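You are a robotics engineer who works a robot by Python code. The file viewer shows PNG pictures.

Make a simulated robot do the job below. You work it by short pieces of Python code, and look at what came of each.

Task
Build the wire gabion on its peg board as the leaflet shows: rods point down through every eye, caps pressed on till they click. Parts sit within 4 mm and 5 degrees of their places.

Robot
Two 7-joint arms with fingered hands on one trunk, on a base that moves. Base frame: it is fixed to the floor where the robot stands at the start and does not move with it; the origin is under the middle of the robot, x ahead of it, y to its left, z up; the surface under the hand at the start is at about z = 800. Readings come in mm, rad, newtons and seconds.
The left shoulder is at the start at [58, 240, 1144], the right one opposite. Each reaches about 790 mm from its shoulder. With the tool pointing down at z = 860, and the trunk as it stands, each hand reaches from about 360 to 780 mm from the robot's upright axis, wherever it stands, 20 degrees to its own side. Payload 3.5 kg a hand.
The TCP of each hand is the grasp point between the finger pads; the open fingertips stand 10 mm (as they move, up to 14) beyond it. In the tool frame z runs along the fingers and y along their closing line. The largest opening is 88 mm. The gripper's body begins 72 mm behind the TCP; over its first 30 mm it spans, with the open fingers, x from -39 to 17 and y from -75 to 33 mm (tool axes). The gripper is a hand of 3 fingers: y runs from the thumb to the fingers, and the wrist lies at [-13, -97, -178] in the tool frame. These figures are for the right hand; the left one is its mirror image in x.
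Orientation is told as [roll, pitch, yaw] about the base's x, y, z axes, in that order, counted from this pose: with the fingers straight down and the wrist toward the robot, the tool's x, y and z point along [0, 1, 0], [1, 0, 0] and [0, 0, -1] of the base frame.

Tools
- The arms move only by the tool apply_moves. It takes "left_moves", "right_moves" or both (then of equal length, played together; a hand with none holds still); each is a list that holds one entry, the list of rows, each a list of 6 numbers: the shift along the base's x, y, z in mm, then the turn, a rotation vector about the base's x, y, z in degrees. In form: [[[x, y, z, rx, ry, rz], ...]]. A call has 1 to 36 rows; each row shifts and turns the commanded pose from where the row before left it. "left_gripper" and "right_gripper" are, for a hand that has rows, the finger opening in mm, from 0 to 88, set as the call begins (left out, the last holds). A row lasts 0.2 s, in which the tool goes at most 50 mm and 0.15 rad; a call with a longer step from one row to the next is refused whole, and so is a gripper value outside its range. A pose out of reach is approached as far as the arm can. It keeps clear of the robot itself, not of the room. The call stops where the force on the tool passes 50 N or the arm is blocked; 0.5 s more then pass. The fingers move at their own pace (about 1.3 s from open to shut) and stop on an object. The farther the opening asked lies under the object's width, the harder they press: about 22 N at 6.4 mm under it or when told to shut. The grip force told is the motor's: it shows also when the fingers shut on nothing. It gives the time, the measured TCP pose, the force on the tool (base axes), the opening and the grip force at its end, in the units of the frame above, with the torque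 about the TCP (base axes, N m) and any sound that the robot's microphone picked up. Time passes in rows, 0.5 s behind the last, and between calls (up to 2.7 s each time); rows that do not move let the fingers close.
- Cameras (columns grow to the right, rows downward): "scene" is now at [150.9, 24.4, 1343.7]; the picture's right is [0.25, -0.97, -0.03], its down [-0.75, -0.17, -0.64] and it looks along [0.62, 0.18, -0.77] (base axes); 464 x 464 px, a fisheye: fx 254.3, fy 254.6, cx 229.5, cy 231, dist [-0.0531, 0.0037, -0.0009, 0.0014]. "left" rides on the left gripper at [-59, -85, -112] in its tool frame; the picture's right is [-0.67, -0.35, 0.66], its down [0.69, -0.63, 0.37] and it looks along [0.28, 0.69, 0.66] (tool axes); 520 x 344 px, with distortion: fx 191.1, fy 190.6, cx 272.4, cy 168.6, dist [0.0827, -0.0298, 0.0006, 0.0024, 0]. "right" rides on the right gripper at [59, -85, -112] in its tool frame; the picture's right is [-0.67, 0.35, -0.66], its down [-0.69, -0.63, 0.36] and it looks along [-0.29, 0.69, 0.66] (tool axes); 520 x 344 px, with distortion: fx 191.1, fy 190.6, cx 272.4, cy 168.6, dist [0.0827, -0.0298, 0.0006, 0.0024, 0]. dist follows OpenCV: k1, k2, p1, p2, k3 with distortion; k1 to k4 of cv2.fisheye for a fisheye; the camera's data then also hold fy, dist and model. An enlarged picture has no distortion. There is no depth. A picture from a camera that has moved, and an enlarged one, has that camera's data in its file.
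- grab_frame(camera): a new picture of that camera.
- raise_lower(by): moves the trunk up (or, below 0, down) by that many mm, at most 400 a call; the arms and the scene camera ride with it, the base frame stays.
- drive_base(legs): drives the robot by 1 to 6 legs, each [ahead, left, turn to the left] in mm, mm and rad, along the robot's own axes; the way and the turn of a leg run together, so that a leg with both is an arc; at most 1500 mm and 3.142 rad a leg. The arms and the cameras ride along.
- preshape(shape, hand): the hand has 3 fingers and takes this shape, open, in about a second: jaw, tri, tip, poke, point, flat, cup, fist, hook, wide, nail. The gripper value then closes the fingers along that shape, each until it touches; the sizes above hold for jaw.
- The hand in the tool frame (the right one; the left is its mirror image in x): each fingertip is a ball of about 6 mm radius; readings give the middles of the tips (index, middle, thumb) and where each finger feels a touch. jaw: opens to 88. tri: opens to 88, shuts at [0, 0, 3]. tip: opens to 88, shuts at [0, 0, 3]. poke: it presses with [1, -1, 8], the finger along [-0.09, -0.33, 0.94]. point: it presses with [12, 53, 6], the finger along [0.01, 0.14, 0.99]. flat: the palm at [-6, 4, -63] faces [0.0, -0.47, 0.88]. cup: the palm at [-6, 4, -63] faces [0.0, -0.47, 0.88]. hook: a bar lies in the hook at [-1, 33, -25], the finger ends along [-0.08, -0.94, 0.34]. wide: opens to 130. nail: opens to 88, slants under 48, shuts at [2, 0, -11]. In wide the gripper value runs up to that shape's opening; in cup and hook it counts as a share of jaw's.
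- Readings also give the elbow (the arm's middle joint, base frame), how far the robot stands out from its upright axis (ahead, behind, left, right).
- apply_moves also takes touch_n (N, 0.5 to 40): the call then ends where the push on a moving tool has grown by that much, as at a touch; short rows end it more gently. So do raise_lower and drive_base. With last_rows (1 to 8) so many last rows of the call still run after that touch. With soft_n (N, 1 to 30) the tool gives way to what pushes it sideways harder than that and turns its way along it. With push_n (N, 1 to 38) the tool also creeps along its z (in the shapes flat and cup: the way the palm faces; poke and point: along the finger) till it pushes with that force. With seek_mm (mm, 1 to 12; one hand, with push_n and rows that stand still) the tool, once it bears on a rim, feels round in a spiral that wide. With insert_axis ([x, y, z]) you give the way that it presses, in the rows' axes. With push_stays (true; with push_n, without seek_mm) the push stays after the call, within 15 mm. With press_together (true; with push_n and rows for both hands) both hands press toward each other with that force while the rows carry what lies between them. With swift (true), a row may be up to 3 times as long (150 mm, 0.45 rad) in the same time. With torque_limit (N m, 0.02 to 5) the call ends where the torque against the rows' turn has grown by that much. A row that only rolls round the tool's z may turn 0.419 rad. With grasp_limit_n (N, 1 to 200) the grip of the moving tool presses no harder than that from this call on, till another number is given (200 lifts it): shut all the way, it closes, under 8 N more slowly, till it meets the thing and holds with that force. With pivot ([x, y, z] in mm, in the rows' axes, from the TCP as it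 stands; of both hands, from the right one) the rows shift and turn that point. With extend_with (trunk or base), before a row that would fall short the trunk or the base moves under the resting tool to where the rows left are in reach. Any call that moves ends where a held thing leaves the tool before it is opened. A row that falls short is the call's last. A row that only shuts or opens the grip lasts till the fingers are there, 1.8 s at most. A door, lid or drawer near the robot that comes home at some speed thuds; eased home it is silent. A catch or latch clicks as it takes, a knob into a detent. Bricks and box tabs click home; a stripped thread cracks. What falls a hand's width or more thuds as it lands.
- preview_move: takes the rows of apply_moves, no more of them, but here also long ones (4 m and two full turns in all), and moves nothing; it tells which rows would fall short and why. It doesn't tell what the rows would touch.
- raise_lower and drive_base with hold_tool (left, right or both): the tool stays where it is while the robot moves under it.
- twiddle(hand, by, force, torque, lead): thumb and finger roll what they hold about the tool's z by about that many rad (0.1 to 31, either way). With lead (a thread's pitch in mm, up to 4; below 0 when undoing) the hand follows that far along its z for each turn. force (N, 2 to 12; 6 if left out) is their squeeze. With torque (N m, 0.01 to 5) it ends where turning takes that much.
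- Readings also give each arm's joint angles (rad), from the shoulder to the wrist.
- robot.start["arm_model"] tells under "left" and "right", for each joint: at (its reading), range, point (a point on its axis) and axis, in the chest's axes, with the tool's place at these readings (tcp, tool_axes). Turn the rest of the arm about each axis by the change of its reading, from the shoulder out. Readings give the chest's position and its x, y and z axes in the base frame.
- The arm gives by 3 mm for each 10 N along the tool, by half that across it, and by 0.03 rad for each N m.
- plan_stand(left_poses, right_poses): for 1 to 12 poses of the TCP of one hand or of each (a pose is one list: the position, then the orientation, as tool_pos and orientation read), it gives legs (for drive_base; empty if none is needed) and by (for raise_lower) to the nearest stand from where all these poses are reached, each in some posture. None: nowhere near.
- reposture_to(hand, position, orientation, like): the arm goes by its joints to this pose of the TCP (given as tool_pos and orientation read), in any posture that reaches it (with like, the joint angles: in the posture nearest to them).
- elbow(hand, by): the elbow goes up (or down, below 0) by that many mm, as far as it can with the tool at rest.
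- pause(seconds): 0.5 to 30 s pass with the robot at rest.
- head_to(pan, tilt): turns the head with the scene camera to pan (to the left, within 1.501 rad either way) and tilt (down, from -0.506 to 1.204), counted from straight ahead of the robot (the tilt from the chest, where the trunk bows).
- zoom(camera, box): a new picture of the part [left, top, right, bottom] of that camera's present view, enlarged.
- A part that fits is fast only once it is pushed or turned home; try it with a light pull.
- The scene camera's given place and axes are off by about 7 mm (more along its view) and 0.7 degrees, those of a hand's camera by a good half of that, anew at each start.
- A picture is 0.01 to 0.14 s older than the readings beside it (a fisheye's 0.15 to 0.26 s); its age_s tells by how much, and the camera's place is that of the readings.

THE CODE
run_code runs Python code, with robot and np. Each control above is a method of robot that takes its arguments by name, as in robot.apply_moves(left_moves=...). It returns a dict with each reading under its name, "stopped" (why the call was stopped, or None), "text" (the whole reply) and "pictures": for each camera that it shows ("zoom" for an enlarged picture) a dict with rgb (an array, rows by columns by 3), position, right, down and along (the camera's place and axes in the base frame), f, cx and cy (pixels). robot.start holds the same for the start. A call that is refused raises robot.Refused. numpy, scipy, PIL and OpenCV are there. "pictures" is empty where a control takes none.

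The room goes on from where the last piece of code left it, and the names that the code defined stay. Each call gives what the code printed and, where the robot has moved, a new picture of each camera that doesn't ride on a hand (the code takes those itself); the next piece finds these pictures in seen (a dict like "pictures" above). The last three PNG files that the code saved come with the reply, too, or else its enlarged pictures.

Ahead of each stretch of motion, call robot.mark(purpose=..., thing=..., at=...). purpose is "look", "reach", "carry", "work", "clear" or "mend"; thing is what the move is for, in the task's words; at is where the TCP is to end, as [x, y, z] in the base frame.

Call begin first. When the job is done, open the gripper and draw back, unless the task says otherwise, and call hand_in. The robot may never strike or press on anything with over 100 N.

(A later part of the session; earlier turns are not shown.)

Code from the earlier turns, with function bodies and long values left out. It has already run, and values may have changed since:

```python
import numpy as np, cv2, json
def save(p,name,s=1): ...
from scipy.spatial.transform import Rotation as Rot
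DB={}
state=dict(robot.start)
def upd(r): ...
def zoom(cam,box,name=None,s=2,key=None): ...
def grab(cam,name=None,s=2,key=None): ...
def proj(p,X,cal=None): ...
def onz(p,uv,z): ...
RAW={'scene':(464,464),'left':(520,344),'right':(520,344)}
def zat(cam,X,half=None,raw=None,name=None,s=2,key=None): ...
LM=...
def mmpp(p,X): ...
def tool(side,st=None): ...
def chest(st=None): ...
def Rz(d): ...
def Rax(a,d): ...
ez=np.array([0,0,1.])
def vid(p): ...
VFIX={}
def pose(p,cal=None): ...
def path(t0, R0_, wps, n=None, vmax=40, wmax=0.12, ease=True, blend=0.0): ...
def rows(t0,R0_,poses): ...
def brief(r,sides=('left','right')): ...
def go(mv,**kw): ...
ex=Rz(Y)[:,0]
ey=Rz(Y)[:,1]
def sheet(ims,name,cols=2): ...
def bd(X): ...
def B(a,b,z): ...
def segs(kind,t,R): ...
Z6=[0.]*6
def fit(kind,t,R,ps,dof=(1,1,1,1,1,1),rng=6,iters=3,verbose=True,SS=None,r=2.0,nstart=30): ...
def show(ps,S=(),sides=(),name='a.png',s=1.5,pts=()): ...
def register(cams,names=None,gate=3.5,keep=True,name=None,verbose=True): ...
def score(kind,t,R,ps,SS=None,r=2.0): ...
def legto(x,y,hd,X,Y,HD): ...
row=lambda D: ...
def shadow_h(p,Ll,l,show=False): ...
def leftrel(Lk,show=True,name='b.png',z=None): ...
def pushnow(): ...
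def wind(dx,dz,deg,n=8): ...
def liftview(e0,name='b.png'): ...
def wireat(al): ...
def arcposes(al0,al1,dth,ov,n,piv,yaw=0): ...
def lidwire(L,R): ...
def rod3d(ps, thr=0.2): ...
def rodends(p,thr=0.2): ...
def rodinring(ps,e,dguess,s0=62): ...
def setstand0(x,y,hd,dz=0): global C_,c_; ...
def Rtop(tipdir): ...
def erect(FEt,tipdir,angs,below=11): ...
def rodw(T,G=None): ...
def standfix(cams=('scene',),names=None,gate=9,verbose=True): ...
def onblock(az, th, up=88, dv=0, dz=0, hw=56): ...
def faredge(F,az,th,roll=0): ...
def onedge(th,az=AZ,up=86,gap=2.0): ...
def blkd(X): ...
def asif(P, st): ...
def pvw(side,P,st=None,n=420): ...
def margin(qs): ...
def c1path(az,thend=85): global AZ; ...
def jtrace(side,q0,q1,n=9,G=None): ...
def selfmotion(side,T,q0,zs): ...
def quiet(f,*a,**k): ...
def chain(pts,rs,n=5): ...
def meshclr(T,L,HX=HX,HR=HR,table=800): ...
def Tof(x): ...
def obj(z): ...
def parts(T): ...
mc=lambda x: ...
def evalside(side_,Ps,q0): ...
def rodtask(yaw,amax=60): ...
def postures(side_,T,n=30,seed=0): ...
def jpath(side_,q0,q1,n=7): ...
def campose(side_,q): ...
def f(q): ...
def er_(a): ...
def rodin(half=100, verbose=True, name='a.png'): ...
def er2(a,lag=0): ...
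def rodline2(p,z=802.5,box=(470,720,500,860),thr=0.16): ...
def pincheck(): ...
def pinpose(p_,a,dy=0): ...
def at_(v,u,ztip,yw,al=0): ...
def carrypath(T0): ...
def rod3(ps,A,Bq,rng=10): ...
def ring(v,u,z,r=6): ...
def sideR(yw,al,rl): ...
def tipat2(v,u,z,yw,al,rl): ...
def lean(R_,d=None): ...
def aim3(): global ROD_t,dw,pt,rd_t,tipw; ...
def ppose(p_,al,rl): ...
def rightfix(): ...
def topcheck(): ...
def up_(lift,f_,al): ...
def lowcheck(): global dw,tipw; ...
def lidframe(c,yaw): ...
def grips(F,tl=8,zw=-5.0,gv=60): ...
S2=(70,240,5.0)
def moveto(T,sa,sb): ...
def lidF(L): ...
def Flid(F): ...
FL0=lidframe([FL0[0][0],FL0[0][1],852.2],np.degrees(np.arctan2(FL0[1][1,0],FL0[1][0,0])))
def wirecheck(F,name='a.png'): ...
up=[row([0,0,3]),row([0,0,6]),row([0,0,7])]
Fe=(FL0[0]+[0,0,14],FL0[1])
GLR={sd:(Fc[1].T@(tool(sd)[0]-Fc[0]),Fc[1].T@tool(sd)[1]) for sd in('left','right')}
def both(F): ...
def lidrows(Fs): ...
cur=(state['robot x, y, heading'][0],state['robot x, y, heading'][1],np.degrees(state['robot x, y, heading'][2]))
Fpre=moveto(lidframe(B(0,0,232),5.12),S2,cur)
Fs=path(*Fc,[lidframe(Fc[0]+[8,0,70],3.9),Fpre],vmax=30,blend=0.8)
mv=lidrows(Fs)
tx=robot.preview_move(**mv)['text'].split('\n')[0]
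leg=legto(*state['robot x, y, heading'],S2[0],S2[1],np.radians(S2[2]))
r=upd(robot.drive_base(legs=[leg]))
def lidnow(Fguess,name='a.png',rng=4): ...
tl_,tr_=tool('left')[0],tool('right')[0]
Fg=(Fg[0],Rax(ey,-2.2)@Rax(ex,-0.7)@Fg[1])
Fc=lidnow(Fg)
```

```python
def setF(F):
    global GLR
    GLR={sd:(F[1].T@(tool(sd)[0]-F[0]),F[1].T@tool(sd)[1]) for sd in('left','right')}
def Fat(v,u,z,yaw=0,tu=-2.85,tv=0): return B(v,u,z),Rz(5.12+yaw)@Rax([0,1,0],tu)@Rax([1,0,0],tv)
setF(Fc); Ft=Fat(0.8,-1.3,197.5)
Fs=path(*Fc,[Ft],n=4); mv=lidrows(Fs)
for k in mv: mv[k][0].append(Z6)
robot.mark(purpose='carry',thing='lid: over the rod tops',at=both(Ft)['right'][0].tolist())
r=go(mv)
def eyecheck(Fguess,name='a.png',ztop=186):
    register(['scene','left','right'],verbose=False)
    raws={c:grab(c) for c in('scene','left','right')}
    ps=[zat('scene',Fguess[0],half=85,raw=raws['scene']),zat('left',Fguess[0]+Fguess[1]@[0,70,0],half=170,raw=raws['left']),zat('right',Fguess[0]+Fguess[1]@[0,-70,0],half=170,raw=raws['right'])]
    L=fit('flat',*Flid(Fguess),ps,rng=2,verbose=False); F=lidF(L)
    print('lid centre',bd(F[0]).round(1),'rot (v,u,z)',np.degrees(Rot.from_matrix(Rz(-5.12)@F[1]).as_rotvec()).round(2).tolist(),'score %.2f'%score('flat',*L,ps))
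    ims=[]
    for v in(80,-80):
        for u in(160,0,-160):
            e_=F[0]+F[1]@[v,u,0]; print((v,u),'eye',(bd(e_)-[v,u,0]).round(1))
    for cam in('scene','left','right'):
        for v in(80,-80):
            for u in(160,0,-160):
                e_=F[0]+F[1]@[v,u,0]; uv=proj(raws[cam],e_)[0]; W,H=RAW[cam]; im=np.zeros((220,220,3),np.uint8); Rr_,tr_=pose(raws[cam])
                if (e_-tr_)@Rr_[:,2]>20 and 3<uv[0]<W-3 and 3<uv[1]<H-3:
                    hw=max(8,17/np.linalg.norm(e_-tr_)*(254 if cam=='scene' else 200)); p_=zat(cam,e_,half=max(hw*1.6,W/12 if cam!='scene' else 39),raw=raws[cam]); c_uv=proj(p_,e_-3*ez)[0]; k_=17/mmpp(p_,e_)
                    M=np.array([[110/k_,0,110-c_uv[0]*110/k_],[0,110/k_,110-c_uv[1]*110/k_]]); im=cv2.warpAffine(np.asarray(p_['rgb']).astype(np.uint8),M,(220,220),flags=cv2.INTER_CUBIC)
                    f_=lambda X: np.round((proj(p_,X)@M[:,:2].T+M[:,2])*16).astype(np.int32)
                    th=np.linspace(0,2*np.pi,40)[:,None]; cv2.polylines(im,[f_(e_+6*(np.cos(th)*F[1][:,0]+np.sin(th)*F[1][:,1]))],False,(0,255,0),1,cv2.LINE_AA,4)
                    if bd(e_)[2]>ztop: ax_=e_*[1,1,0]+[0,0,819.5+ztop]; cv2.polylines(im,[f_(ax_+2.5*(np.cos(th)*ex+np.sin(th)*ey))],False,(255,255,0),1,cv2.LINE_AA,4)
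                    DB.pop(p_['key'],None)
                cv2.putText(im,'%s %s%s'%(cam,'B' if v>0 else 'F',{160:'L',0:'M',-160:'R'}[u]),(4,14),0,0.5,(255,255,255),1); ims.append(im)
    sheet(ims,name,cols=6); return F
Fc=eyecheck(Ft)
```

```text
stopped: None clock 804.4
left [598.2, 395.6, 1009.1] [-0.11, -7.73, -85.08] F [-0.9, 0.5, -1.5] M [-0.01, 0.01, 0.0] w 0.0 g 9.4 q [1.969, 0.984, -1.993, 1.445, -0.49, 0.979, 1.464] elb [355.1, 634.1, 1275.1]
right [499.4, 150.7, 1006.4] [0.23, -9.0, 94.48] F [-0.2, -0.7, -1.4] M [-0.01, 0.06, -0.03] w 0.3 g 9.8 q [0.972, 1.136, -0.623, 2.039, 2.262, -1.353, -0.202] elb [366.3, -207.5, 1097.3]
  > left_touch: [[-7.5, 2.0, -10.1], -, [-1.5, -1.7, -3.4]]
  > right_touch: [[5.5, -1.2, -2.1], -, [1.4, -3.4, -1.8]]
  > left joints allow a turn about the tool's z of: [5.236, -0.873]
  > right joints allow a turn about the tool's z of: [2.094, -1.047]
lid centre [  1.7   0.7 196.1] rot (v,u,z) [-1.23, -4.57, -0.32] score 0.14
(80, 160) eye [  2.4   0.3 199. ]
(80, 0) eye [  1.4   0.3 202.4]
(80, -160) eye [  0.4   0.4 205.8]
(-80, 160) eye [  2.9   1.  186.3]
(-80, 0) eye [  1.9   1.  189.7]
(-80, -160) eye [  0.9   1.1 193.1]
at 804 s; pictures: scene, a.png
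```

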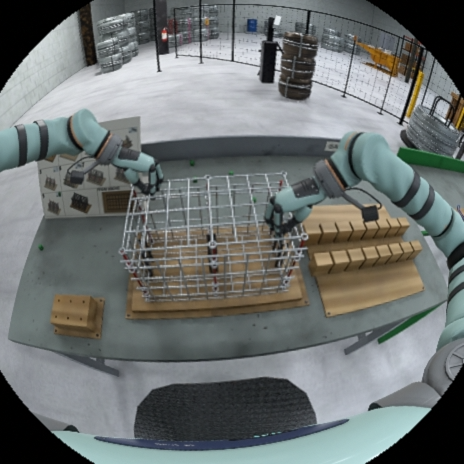

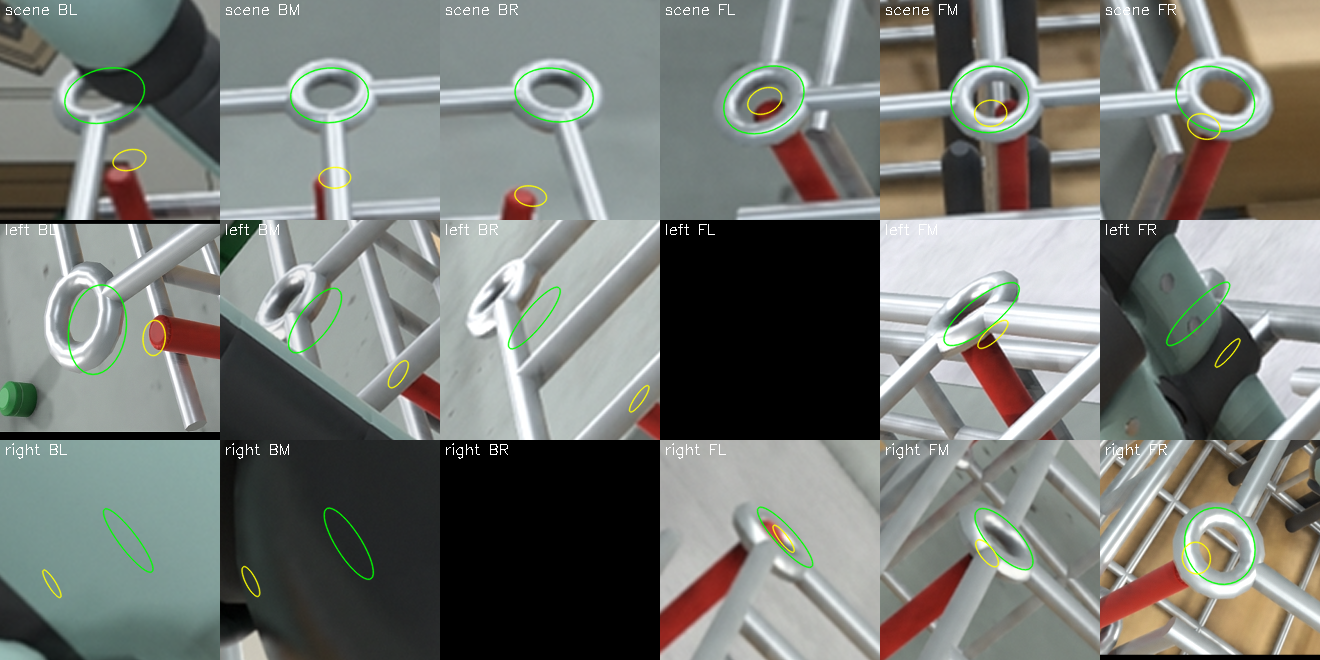

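```python
TOPN={(-80,160):(0.7,-0.5),(-80,0):(1.4,-2.0),(-80,-160):(0.7,-1.6),(80,160):(-1.0,1.1),(80,0):(-0.9,1.3),(80,-160):(-0.7,2.2)}
def wallsF():
    Rf_=np.c_[-ey,ez,np.cross(-ey,ez)]; Rf_=Rf_ if Rf_[:,2]@ex>0 else np.c_[ey,ez,np.cross(ey,ez)]
    Rb_=np.c_[-Rf_[:,0],ez,-Rf_[:,2]]; return (B(-90,0,2.5),Rf_),(B(90,0,2.5),Rb_)
WF,WB=wallsF()
def percam(Fguess):
    out={}
    for cam,c,h in(('scene',Fguess[0],85),('left',Fguess[0]+Fguess[1]@[0,70,0],170),('right',Fguess[0]+Fguess[1]@[0,-70,0],170)):
        raw=grab(cam); ps=[zat(cam,c,half=h,raw=raw)]
        if cam=='scene': ps+=[zat(cam,c+s_*ey,half=45,raw=raw) for s_ in(90,-90)]
        else: ps+=[zat(cam,Fguess[0]+Fguess[1]@[vv,(110 if cam=='left' else -110),0],half=80,raw=raw) for vv in(-50,50)]
        ps=[p for p in ps if p is not None]
        L=fit('flat',*Flid(Fguess),ps,rng=4,verbose=False); F=lidF(L); out[cam]=F
        print(cam,'centre',bd(F[0]).round(1),'rot',np.degrees(Rot.from_matrix(Rz(-5.12)@F[1]).as_rotvec()).round(2).tolist(),'score %.2f'%score('flat',*L,ps),np.round(VFIX.get(vid(raw),np.zeros(6))*[1e3,1e3,1e3,1,1,1],1))
    return out
o=percam(Fc)
```

```text
scene centre [  0.7   0.4 197. ] rot [-0.99, -4.36, 0.03] score 0.31 [ 0.1  0.   0.1 -0.5 -0.3  0.1]
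left centre [  1.9  -1.7 198.2] rot [-1.85, -5.9, -0.18] score 0.26 [0. 0. 0. 0. 0. 0.]
right centre [  0.9  -0.  196.8] rot [-1.74, -5.86, -0.04] score 0.11 [-0.5 -1.6  0.7  0.9 -0.2 -0. ]
at 804 s; pictures: 7551_zoom.png, 7552_zoom.png, 7553_zoom.png
```

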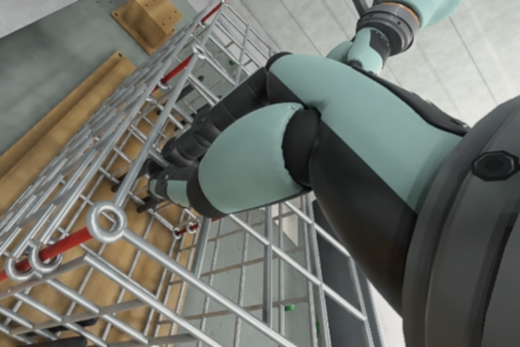

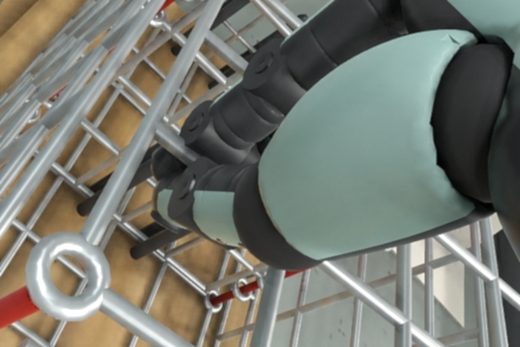

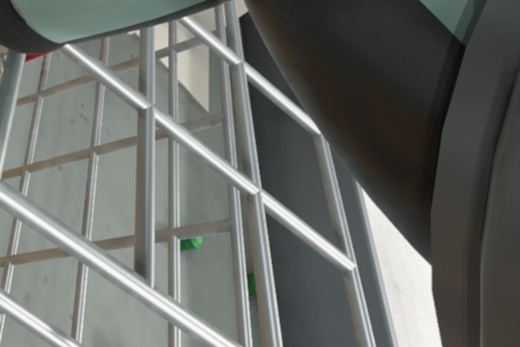

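```python
D=-1.5*ey+0.2*ex
mvs=[row(D+[0,0,-0.5]),row([0,0,-2]),row([0,0,-2]),Z6]
robot.mark(purpose='carry',thing='lid: over the rod tops',at=(tool('right')[0]+D+[0,0,-4.5]).tolist())
r=go({'left_moves':[mvs],'right_moves':[mvs]})
Fg=(o['left'][0]+[0,0,-5],o['left'][1]); o=percam(Fg)
def eyesheet(o,name='a.png',ztop=186):
    ims=[]
    for cam in('scene','left','right'):
        raw=grab(cam); F=o[cam]
        for v in(80,-80):
            for u in(160,0,-160):
                e_=F[0]+F[1]@[v,u,0]; uv=proj(raw,e_)[0]; W,H=RAW[cam]; im=np.zeros((230,230,3),np.uint8); Rr_,tr_=pose(raw)
                if (e_-tr_)@Rr_[:,2]>20 and 3<uv[0]<W-3 and 3<uv[1]<H-3:
                    hw=17/np.linalg.norm(e_-tr_)*(254 if cam=='scene' else 200); p_=zat(cam,e_,half=max(hw*1.7,W/12),raw=raw); c_uv=proj(p_,e_-2*ez)[0]; k_=17/mmpp(p_,e_)
                    M=np.array([[115/k_,0,115-c_uv[0]*115/k_],[0,115/k_,115-c_uv[1]*115/k_]]); im=cv2.warpAffine(np.asarray(p_['rgb']).astype(np.uint8),M,(230,230),flags=cv2.INTER_CUBIC)
                    f_=lambda X: np.round((proj(p_,X)@M[:,:2].T+M[:,2])*16).astype(np.int32); th=np.linspace(0,2*np.pi,40)[:,None]
                    if bd(e_)[2]>ztop+1: ax_=e_*[1,1,0]+[0,0,819.5+ztop]; cv2.polylines(im,[f_(ax_+2.5*(np.cos(th)*ex+np.sin(th)*ey))],False,(255,255,0),1,cv2.LINE_AA,4); cv2.drawMarker(im,tuple(int(x) for x in f_(e_)[0]//16),(0,255,0),cv2.MARKER_CROSS,7,1)
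                    DB.pop(p_['key'],None)
                cv2.putText(im,'%s %s%s z%.0f'%(cam,'B' if v>0 else 'F',{160:'L',0:'M',-160:'R'}[u],bd(e_)[2]),(4,14),0,0.5,(255,255,255),1); ims.append(im)
    sheet(ims,name,cols=6)
eyesheet(o)
```

```text
stopped: None clock 805.5
left [599.7, 394.6, 1006.1] [-0.11, -7.73, -85.2] F [0.7, 1.2, -2.2] M [-0.03, -0.04, 0.04] w 0.0 g 9.5 q [1.962, 0.977, -1.99, 1.442, -0.489, 0.974, 1.463] elb [354.5, 636.1, 1271.9]
right [498.2, 149.7, 1002.1] [0.23, -9.0, 94.48] F [0.5, -0.5, -1.9] M [-0.01, 0.0, -0.03] w 0.3 g 9.7 q [0.96, 1.136, -0.621, 2.039, 2.257, -1.349, -0.213] elb [364.6, -204.1, 1096.4]
  > left_touch: [[-4.0, 1.6, -9.6], -, -]
  > right_touch: [[4.6, -1.4, -1.7], -, [1.1, -2.6, -2.3]]
  > left joints allow a turn about the tool's z of: [5.236, -0.873]
  > right joints allow a turn about the tool's z of: [2.094, -1.047]
scene centre [  1.8  -1.5 193.2] rot [-1.37, -5.3, -0.7] score 0.32 [ 0.1  0.   0.1 -0.5 -0.3  0.1]
left centre [  1.4  -2.  194.1] rot [-1.44, -5.42, -0.76] score 0.26 [0. 0. 0. 0. 0. 0.]
right centre [  0.9  -2.  194.7] rot [-1.33, -5.28, -0.63] score 0.11 [0. 0. 0. 0. 0. 0.]
at 806 s; pictures: scene, a.png
```

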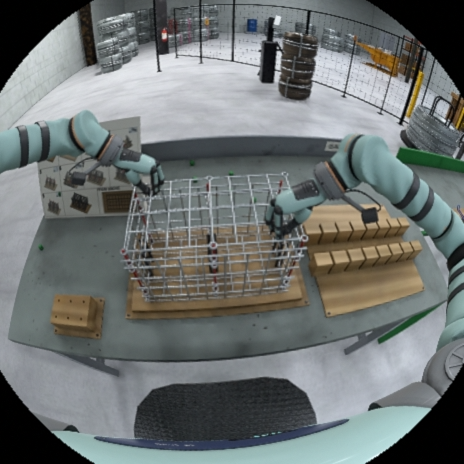

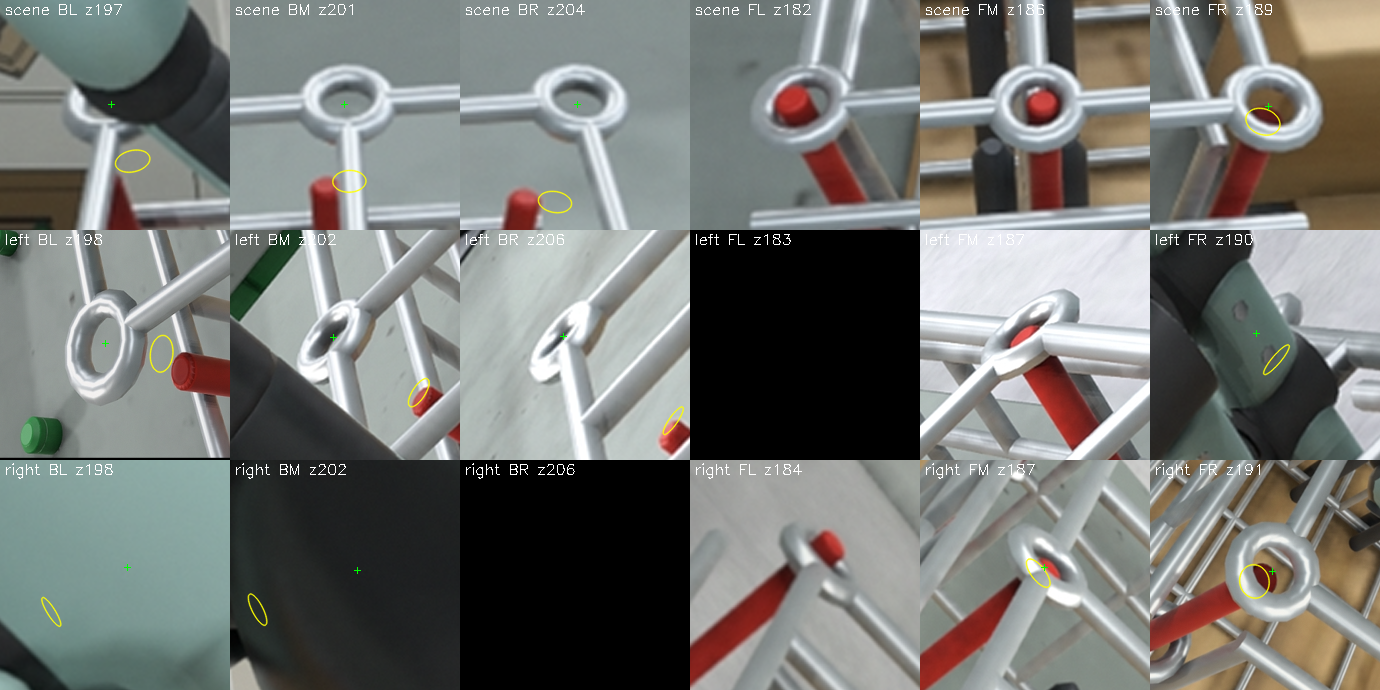

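```python
import inspect
for k in o: print(k, bd(o[k][0]).round(1))
Fg=o['scene']
o=percam(Fg); eyesheet(o)
for sd in ('left','right'):
    print(sd, state[sd+'_tool_pos'], state[sd+'_ft_force'], state[sd+'_wrist_torque'], state[sd+'_grip_width'])
p=grab('scene','b.png',s=2)
```

```text
scene [  1.8  -1.5 193.2]
left [  1.4  -2.  194.1]
right [  0.9  -2.  194.7]
scene centre [  1.9  -1.5 193.1] rot [-1.38, -5.31, -0.71] score 0.32 [ 0.1  0.   0.1 -0.5 -0.3  0.1]
left centre [  1.4  -2.  194.1] rot [-1.44, -5.43, -0.76] score 0.26 [0. 0. 0. 0. 0. 0.]
right centre [  0.7  -2.  194.7] rot [-1.37, -5.22, -0.57] score 0.11 [0. 0. 0. 0. 0. 0.]
left [599.7, 394.6, 1006.1] [0.7, 1.2, -2.2] [-0.03, -0.04, 0.04] 0.0
right [498.2, 149.7, 1002.1] [0.5, -0.5, -1.9] [-0.01, 0.0, -0.03] 0.3
at 806 s; pictures: a.png, b.png
```

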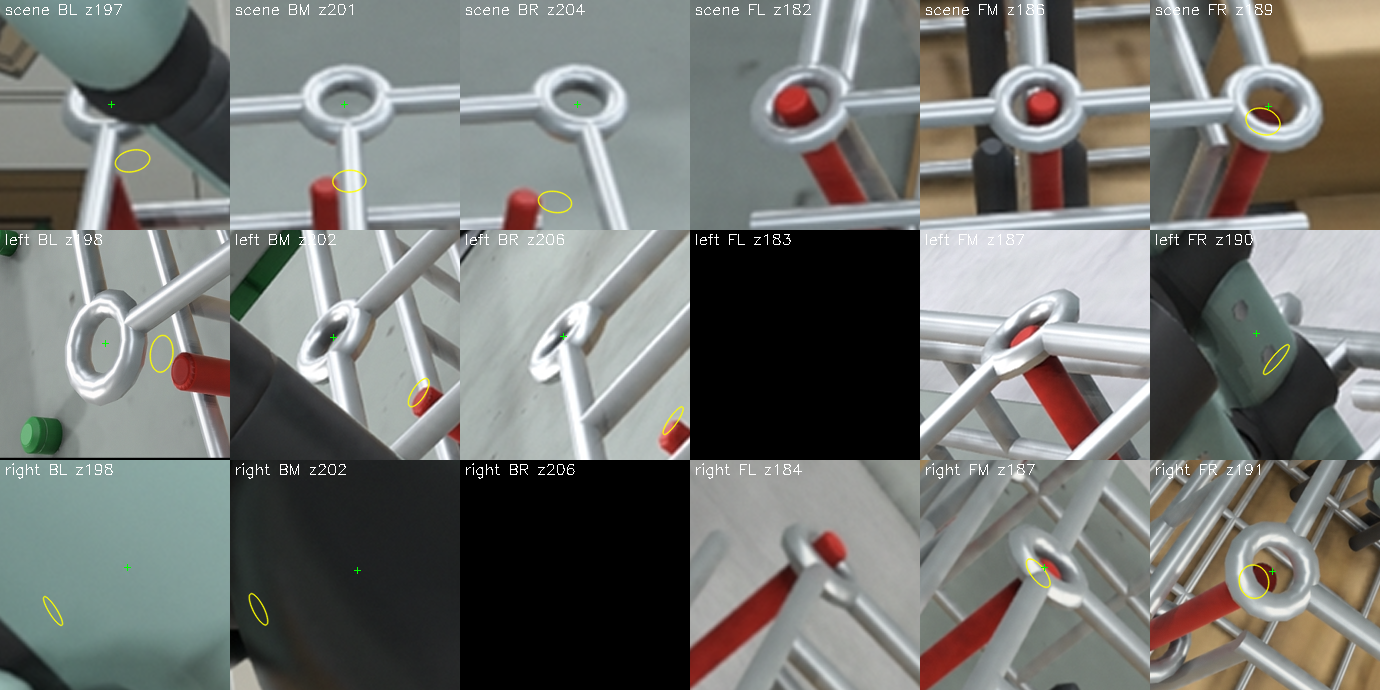

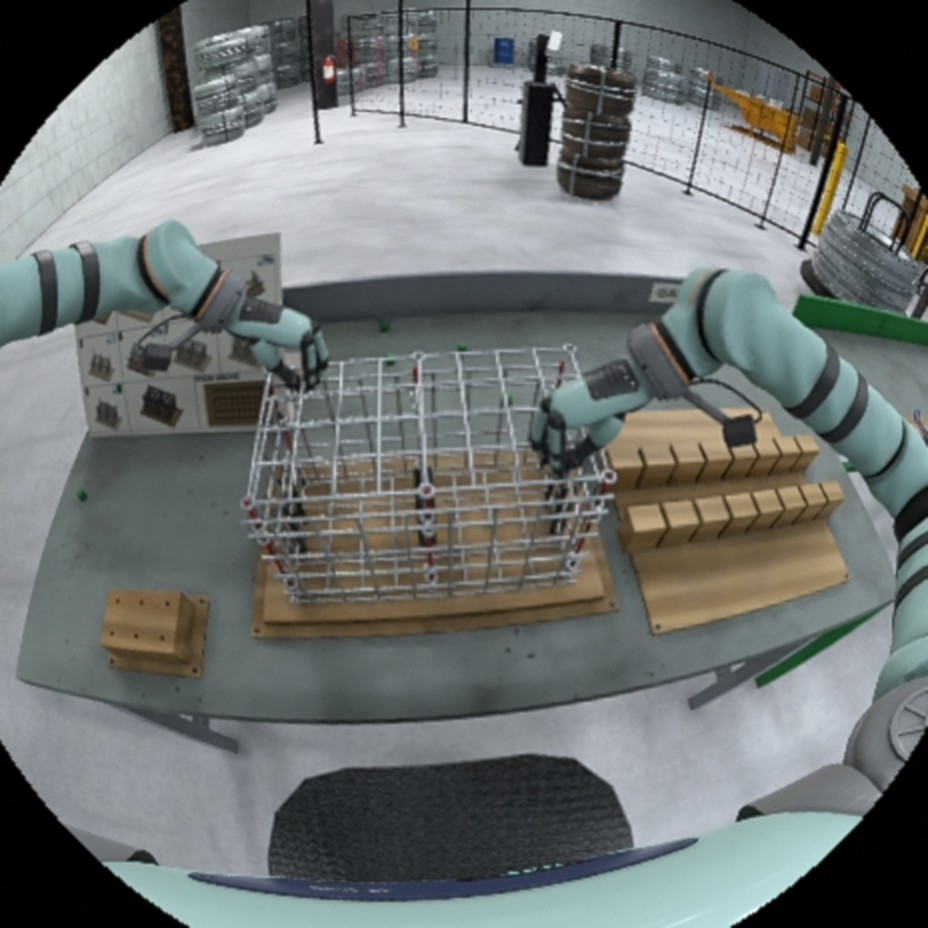

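```python
tl_,Rl_=tool('left'); tr_,Rr_=tool('right')
robot.mark(purpose='carry',thing='lid',at=[float(x) for x in tr_-7*ez])
dl=-3.5*ez; dr=-7*ez
mv={'left_moves':[[row(dl/3)]*3+[Z6]],'right_moves':[[row(dr/3)]*3+[Z6]]}
r=go(mv,touch_n=4)
F=o['left']; Fg=(F[0]-5.2*ez,Rax(ex,0.8)@F[1])
o=percam(Fg); eyesheet(o)
```

```text
stopped: None clock 806.8
left [597.9, 394.1, 1001.9] [-0.11, -7.73, -85.08] F [-0.8, -1.0, -1.6] M [-0.01, 0.01, 0.04] w 0.0 g 10.1 q [1.953, 0.976, -1.99, 1.443, -0.487, 0.965, 1.463] elb [357.7, 634.5, 1272.5]
right [497.7, 150.4, 996.9] [0.23, -9.0, 94.48] F [0.9, 1.6, -0.5] M [0.04, -0.06, -0.03] w 0.3 g 9.9 q [0.946, 1.129, -0.627, 2.037, 2.241, -1.342, -0.223] elb [364.8, -207.7, 1093.7]
  > left_touch: [[-8.8, 1.1, -11.3], -, [-2.4, -1.3, -4.5]]
  > right_touch: [[5.4, 0.3, -2.0], -, [1.3, -3.5, -1.7]]
  > left joints allow a turn about the tool's z of: [5.236, -0.873]
  > right joints allow a turn about the tool's z of: [2.094, -1.047]
scene centre [  1.3  -0.3 188.2] rot [-1.37, -7.31, -0.24] score 0.32 [0. 0. 0. 0. 0. 0.]
left centre [  2.1  -1.8 187.9] rot [-1.68, -7.63, -0.15] score 0.26 [0. 0. 0. 0. 0. 0.]
right centre [  1.2  -1.  188.9] rot [-1.64, -7.72, -0.12] score 0.11 [0. 0. 0. 0. 0. 0.]
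at 807 s; pictures: scene, a.png
```

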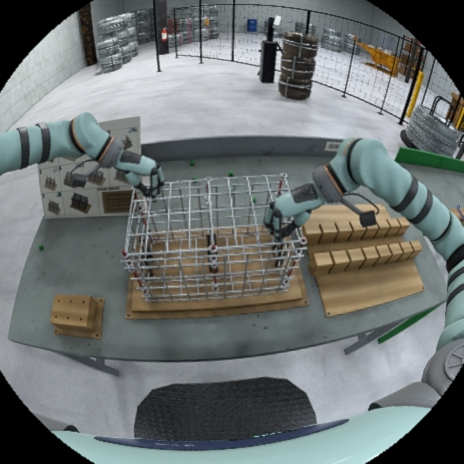

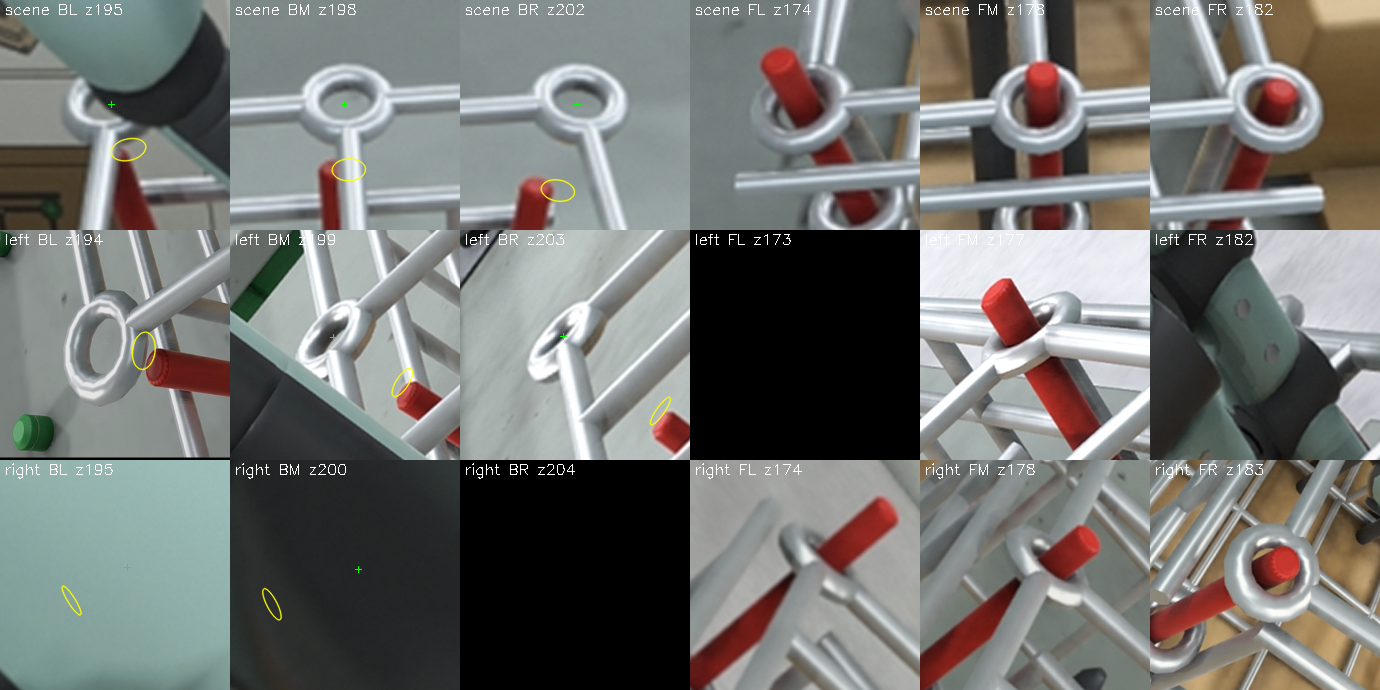

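```python
tr_,Rr_=tool('right')
dl=-5*ez+2.2*ey-1.0*ex; dr=-3*ez+2.2*ey-1.0*ex
robot.mark(purpose='carry',thing='lid',at=[float(x) for x in tr_+dr])
mv={'left_moves':[[row(dl/3)]*3+[Z6]],'right_moves':[[row(dr/3)]*3+[Z6]]}
r=go(mv,touch_n=4)
F=o['left']; Fg=(F[0]-4*ez+2.2*ey-1*ex,Rax(ey,0.8)@F[1])
o=percam(Fg); eyesheet(o)
```

```text
stopped: None clock 808.1
left [596.4, 395.9, 997.3] [-0.11, -7.73, -85.08] F [-0.5, 0.0, -0.9] M [-0.01, -0.03, 0.01] w 0.0 g 9.7 q [1.943, 0.981, -1.99, 1.45, -0.489, 0.958, 1.454] elb [356.8, 638.2, 1268.3]
right [497.6, 151.1, 993.1] [0.23, -9.0, 94.48] F [1.5, 0.3, -1.9] M [0.02, 0.02, -0.06] w 0.3 g 9.8 q [0.941, 1.122, -0.63, 2.04, 2.229, -1.335, -0.222] elb [363.8, -207.4, 1090.6]
  > left_touch: [[-0.8, 4.8, -9.1], -, -]
  > right_touch: [[4.6, 0.5, -1.6], -, [0.9, -3.1, -2.6]]
  > left joints allow a turn about the tool's z of: [5.236, -1.047]
  > right joints allow a turn about the tool's z of: [2.094, -1.047]
scene centre [  1.    1.1 184. ] rot [-1.91, -7.01, -0.42] score 0.30 [0. 0. 0. 0. 0. 0.]
left centre [  1.3   0.2 184.7] rot [-1.41, -5.82, -0.41] score 0.25 [0. 0. 0. 0. 0. 0.]
right centre [  1.    0.1 184.3] rot [-1.22, -5.68, -0.46] score 0.12 [0. 0. 0. 0. 0. 0.]
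at 808 s; pictures: scene, a.png
```

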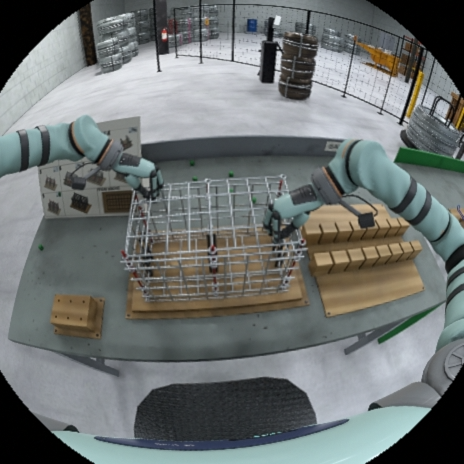

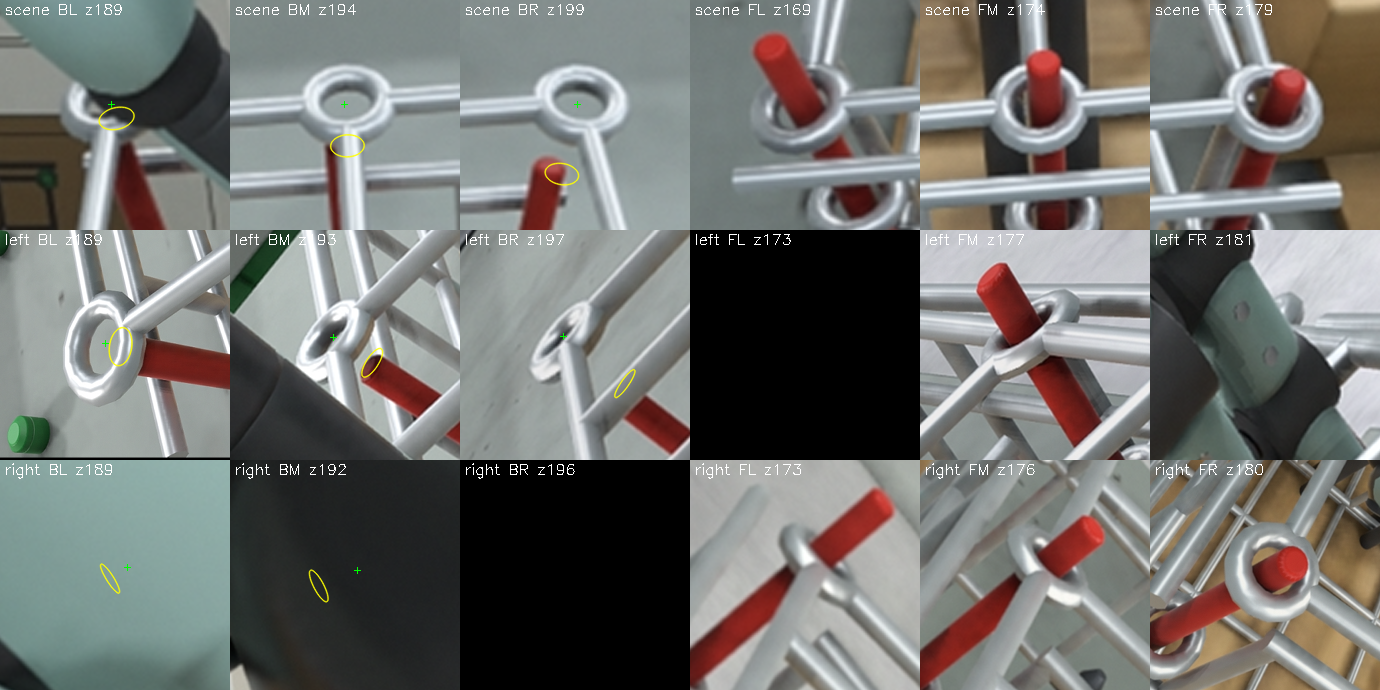

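```python
tr_,Rr_=tool('right')
dl=-7*ez+1.0*ey-0.7*ex; dr=-4*ez+0.8*ey+0.3*ex
robot.mark(purpose='carry',thing='lid',at=[float(x) for x in tr_+dr])
mv={'left_moves':[[row(dl/4)]*4+[Z6]],'right_moves':[[row(dr/4)]*4+[Z6]]}
r=go(mv,touch_n=4)
Fg=Fat(0.8,1.0,179,yaw=-0.2,tu=-4.3,tv=-1.4)
o=percam(Fg); eyesheet(o)
```

```text
stopped: None clock 809.6
left [596.2, 397.9, 989.6] [-0.11, -7.73, -85.2] F [-0.2, 1.1, -1.7] M [-0.05, -0.02, 0.02] w 0.0 g 10.3 q [1.929, 0.979, -1.988, 1.454, -0.487, 0.944, 1.449] elb [356.3, 642.4, 1263.2]
right [498.0, 152.0, 988.0] [0.23, -9.0, 94.48] F [-0.9, -0.4, -1.9] M [0.01, 0.0, -0.03] w 0.3 g 10.0 q [0.934, 1.117, -0.634, 2.039, 2.218, -1.33, -0.229] elb [361.9, -205.6, 1085.9]
  > left_touch: [[-6.6, 2.0, -9.6], -, -]
  > right_touch: [[4.8, 0.1, -9.4], -, [-0.4, -2.7, -1.7]]
  > left joints allow a turn about the tool's z of: [5.236, -1.047]
  > right joints allow a turn about the tool's z of: [2.094, -1.047]
scene centre [  0.8   1.4 178.4] rot [-0.96, -4.23, -0.19] score 0.29 [ 0.1  0.   0.1 -0.5 -0.3  0.1]
left centre [  0.7  -0.4 179.1] rot [-0.61, -3.51, -0.03] score 0.24 [0. 0. 0. 0. 0. 0.]
right centre [  0.8   1.3 179.1] rot [-0.52, -3.36, 0.12] score 0.11 [0. 0. 0. 0. 0. 0.]
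at 810 s; pictures: scene, a.png
```

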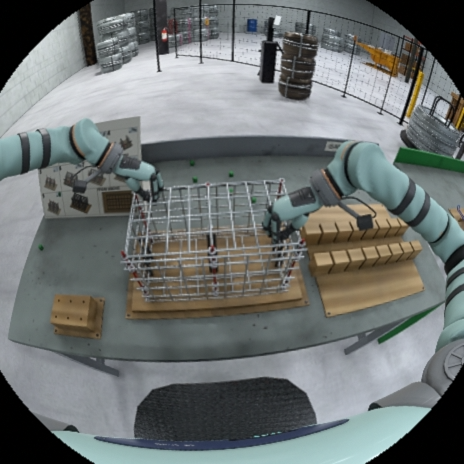

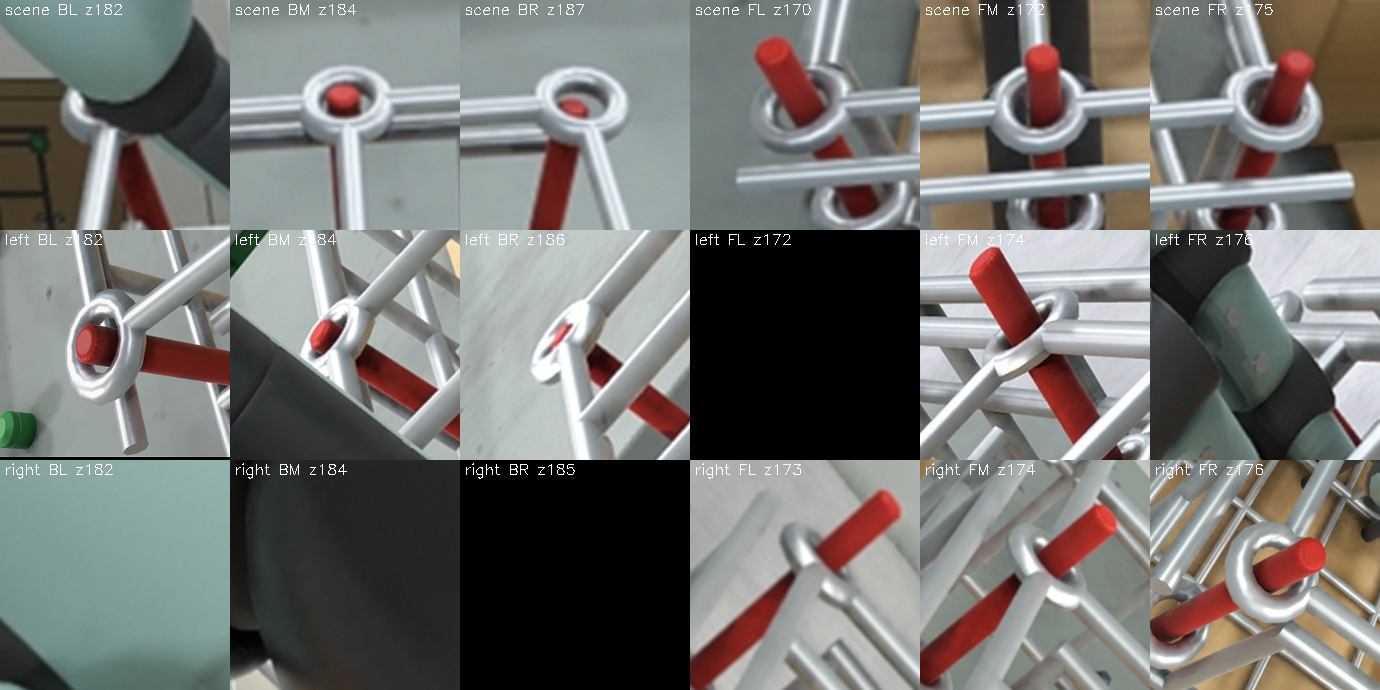

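```python
tr_,Rr_=tool('right')
dl=-12*ez-0.5*ey; dr=-7*ez-0.7*ey
robot.mark(purpose='carry',thing='lid',at=[float(x) for x in tr_+dr])
mv={'left_moves':[[row(dl/4)]*4+[Z6]],'right_moves':[[row(dr/4)]*4+[Z6]]}
r=go(mv,touch_n=4)
Fg=Fat(0.5,0.5,171.5,yaw=0,tu=0,tv=0)
o=percam(Fg); eyesheet(o)
```

```text
stopped: None clock 810.7
left [597.5, 396.8, 977.9] [-0.11, -7.73, -85.08] F [0.1, -1.9, -0.5] M [0.03, 0.0, 0.05] w 0.0 g 10.3 q [1.902, 0.967, -1.984, 1.449, -0.483, 0.925, 1.442] elb [362.6, 636.6, 1256.8]
right [497.3, 151.8, 981.9] [0.23, -9.0, 94.48] F [0.8, 1.7, 0.8] M [-0.04, 0.03, 0.01] w 0.3 g 10.1 q [0.92, 1.112, -0.635, 2.035, 2.206, -1.325, -0.239] elb [363.3, -205.5, 1084.1]
  > left_touch: [[-5.4, -0.8, -11.9], -, -]
  > right_touch: [[5.3, 1.3, -10.6], -, [0.0, -3.2, -2.1]]
  > left joints allow a turn about the tool's z of: [5.236, -1.047]
  > right joints allow a turn about the tool's z of: [2.094, -1.047]
scene centre [  1.3   2.  170.6] rot [-0.05, -0.56, 0.25] score 0.28 [0. 0. 0. 0. 0. 0.]
left centre [  0.7   0.2 171. ] rot [-0.3, -0.04, 0.27] score 0.23 [0. 0. 0. 0. 0. 0.]
right centre [ -0.3   1.5 170.1] rot [-0.07, -0.19, 0.32] score 0.13 [0. 0. 0. 0. 0. 0.]
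at 811 s; pictures: scene, a.png
```

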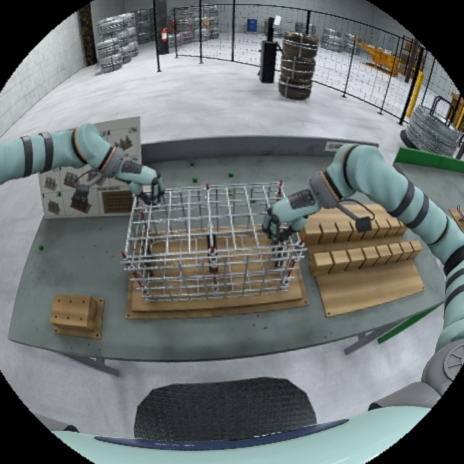

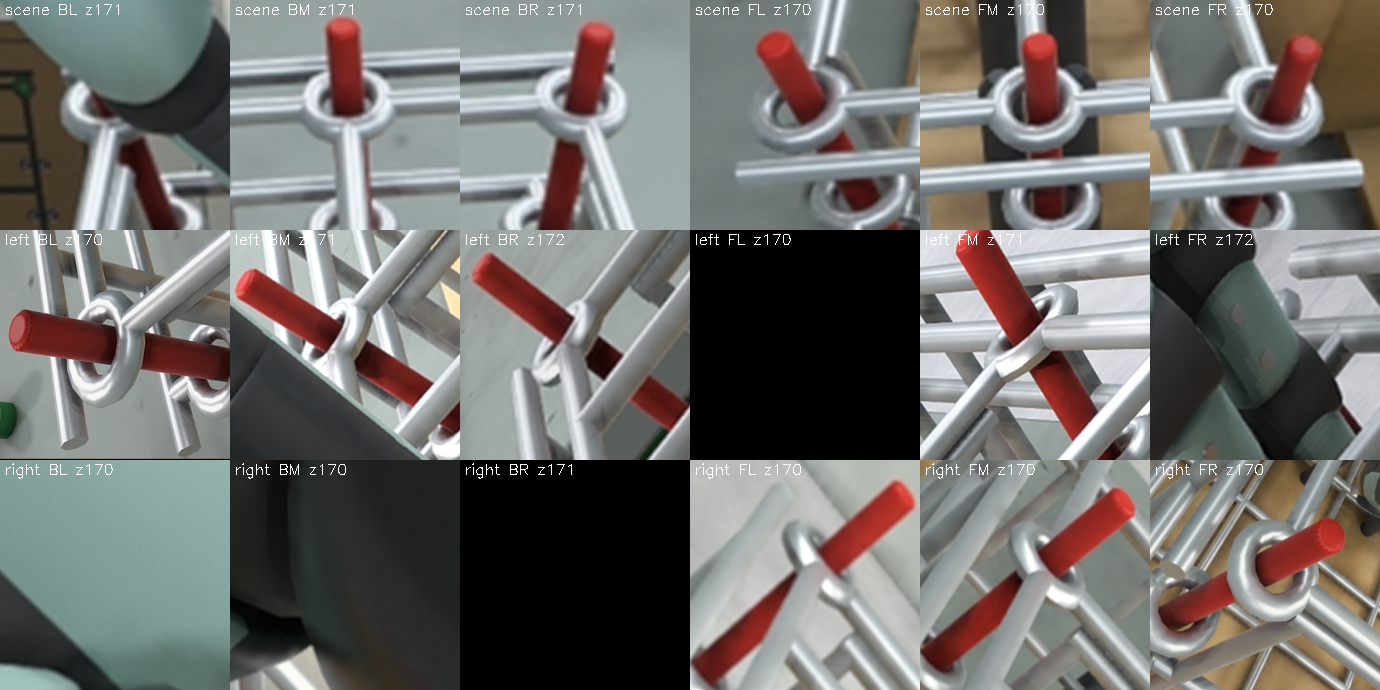

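```python
print({k:np.round(v,1).tolist() for k,v in LM.items()})
raw=grab('scene')
ims=[]
for k in ['c1','c2','c3','c4','c5','c6']:
    p_=zat('scene',LM[k],half=20,raw=raw); ims.append(cv2.resize(np.asarray(p_['rgb']).astype(np.uint8),(400,400),interpolation=cv2.INTER_CUBIC))
p_=zoom('scene',[404,213,444,253]); ims.append(cv2.resize(np.asarray(p_['rgb']).astype(np.uint8),(400,400),interpolation=cv2.INTER_CUBIC))
rawl=grab('left')
for k in ['c1','c5']:
    p_=zat('left',LM[k],half=20,raw=rawl)
    if p_ is not None: ims.append(cv2.resize(np.asarray(p_['rgb']).astype(np.uint8),(400,265),interpolation=cv2.INTER_CUBIC))
sheet(ims,'a.png',cols=3)
print(onz(raw,(425,233),808) if True else 0)
save(rawl,'b.png',2); save(grab('right'),'c.png',2)
```

```text
{'hFL': [453.7, 425.5, 819.5], 'hFM': [467.9, 266.1, 819.5], 'hFR': [482.2, 106.7, 819.5], 'hBL': [613.1, 439.7, 819.5], 'hBM': [627.3, 280.4, 819.5], 'hBR': [641.6, 121.0, 819.5], 'sFL': [407.1, 473.6, 805.8], 'sFR': [445.3, 51.6, 805.8], 'sBL': [650.1, 495.6, 805.8], 'sBR': [687.3, 73.3, 805.8], 'rFL': [409.6, -3.2, 805.9], 'rFR': [441.9, -355.4, 805.8], 'rBL': [751.4, 27.6, 805.9], 'c1': [883.5, 344.2, 807.8], 'c2': [911.1, 223.5, 808.0], 'c3': [819.5, 227.6, 808.0], 'c4': [781.2, 156.7, 808.0], 'c5': [979.3, 364.8, 808.0], 'pL1': [512.0, 436.7, 914.3], 'pL2': [513.9, 423.2, 914.3], 'pL3': [551.4, 440.1, 914.3], 'pL4': [552.8, 426.5, 914.3], 'pM1': [526.5, 278.0, 914.3], 'pM2': [527.5, 264.5, 914.3], 'pM3': [565.3, 281.4, 914.2], 'pM4': [566.5, 267.4, 914.3], 'pR1': [540.6, 118.8, 914.2], 'pR2': [542.0, 105.4, 914.2], 'pR3': [579.8, 122.7, 914.2], 'pR4': [581.1, 109.2, 914.2], 'rBR': [764.1, -303.6, 825.0], 'bFL': [333.3, 682.8, 805.8], 'bFR': [345.2, 549.5, 805.8], 'bBR': [438.4, 557.8, 805.9], 'bBL': [416.8, 676.7, 825.0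], 'c6': [591.8, 851.2, 807.9]}
[[ 654.2 -489.   808. ]]
at 811 s; pictures: a.png, b.png, c.png
```

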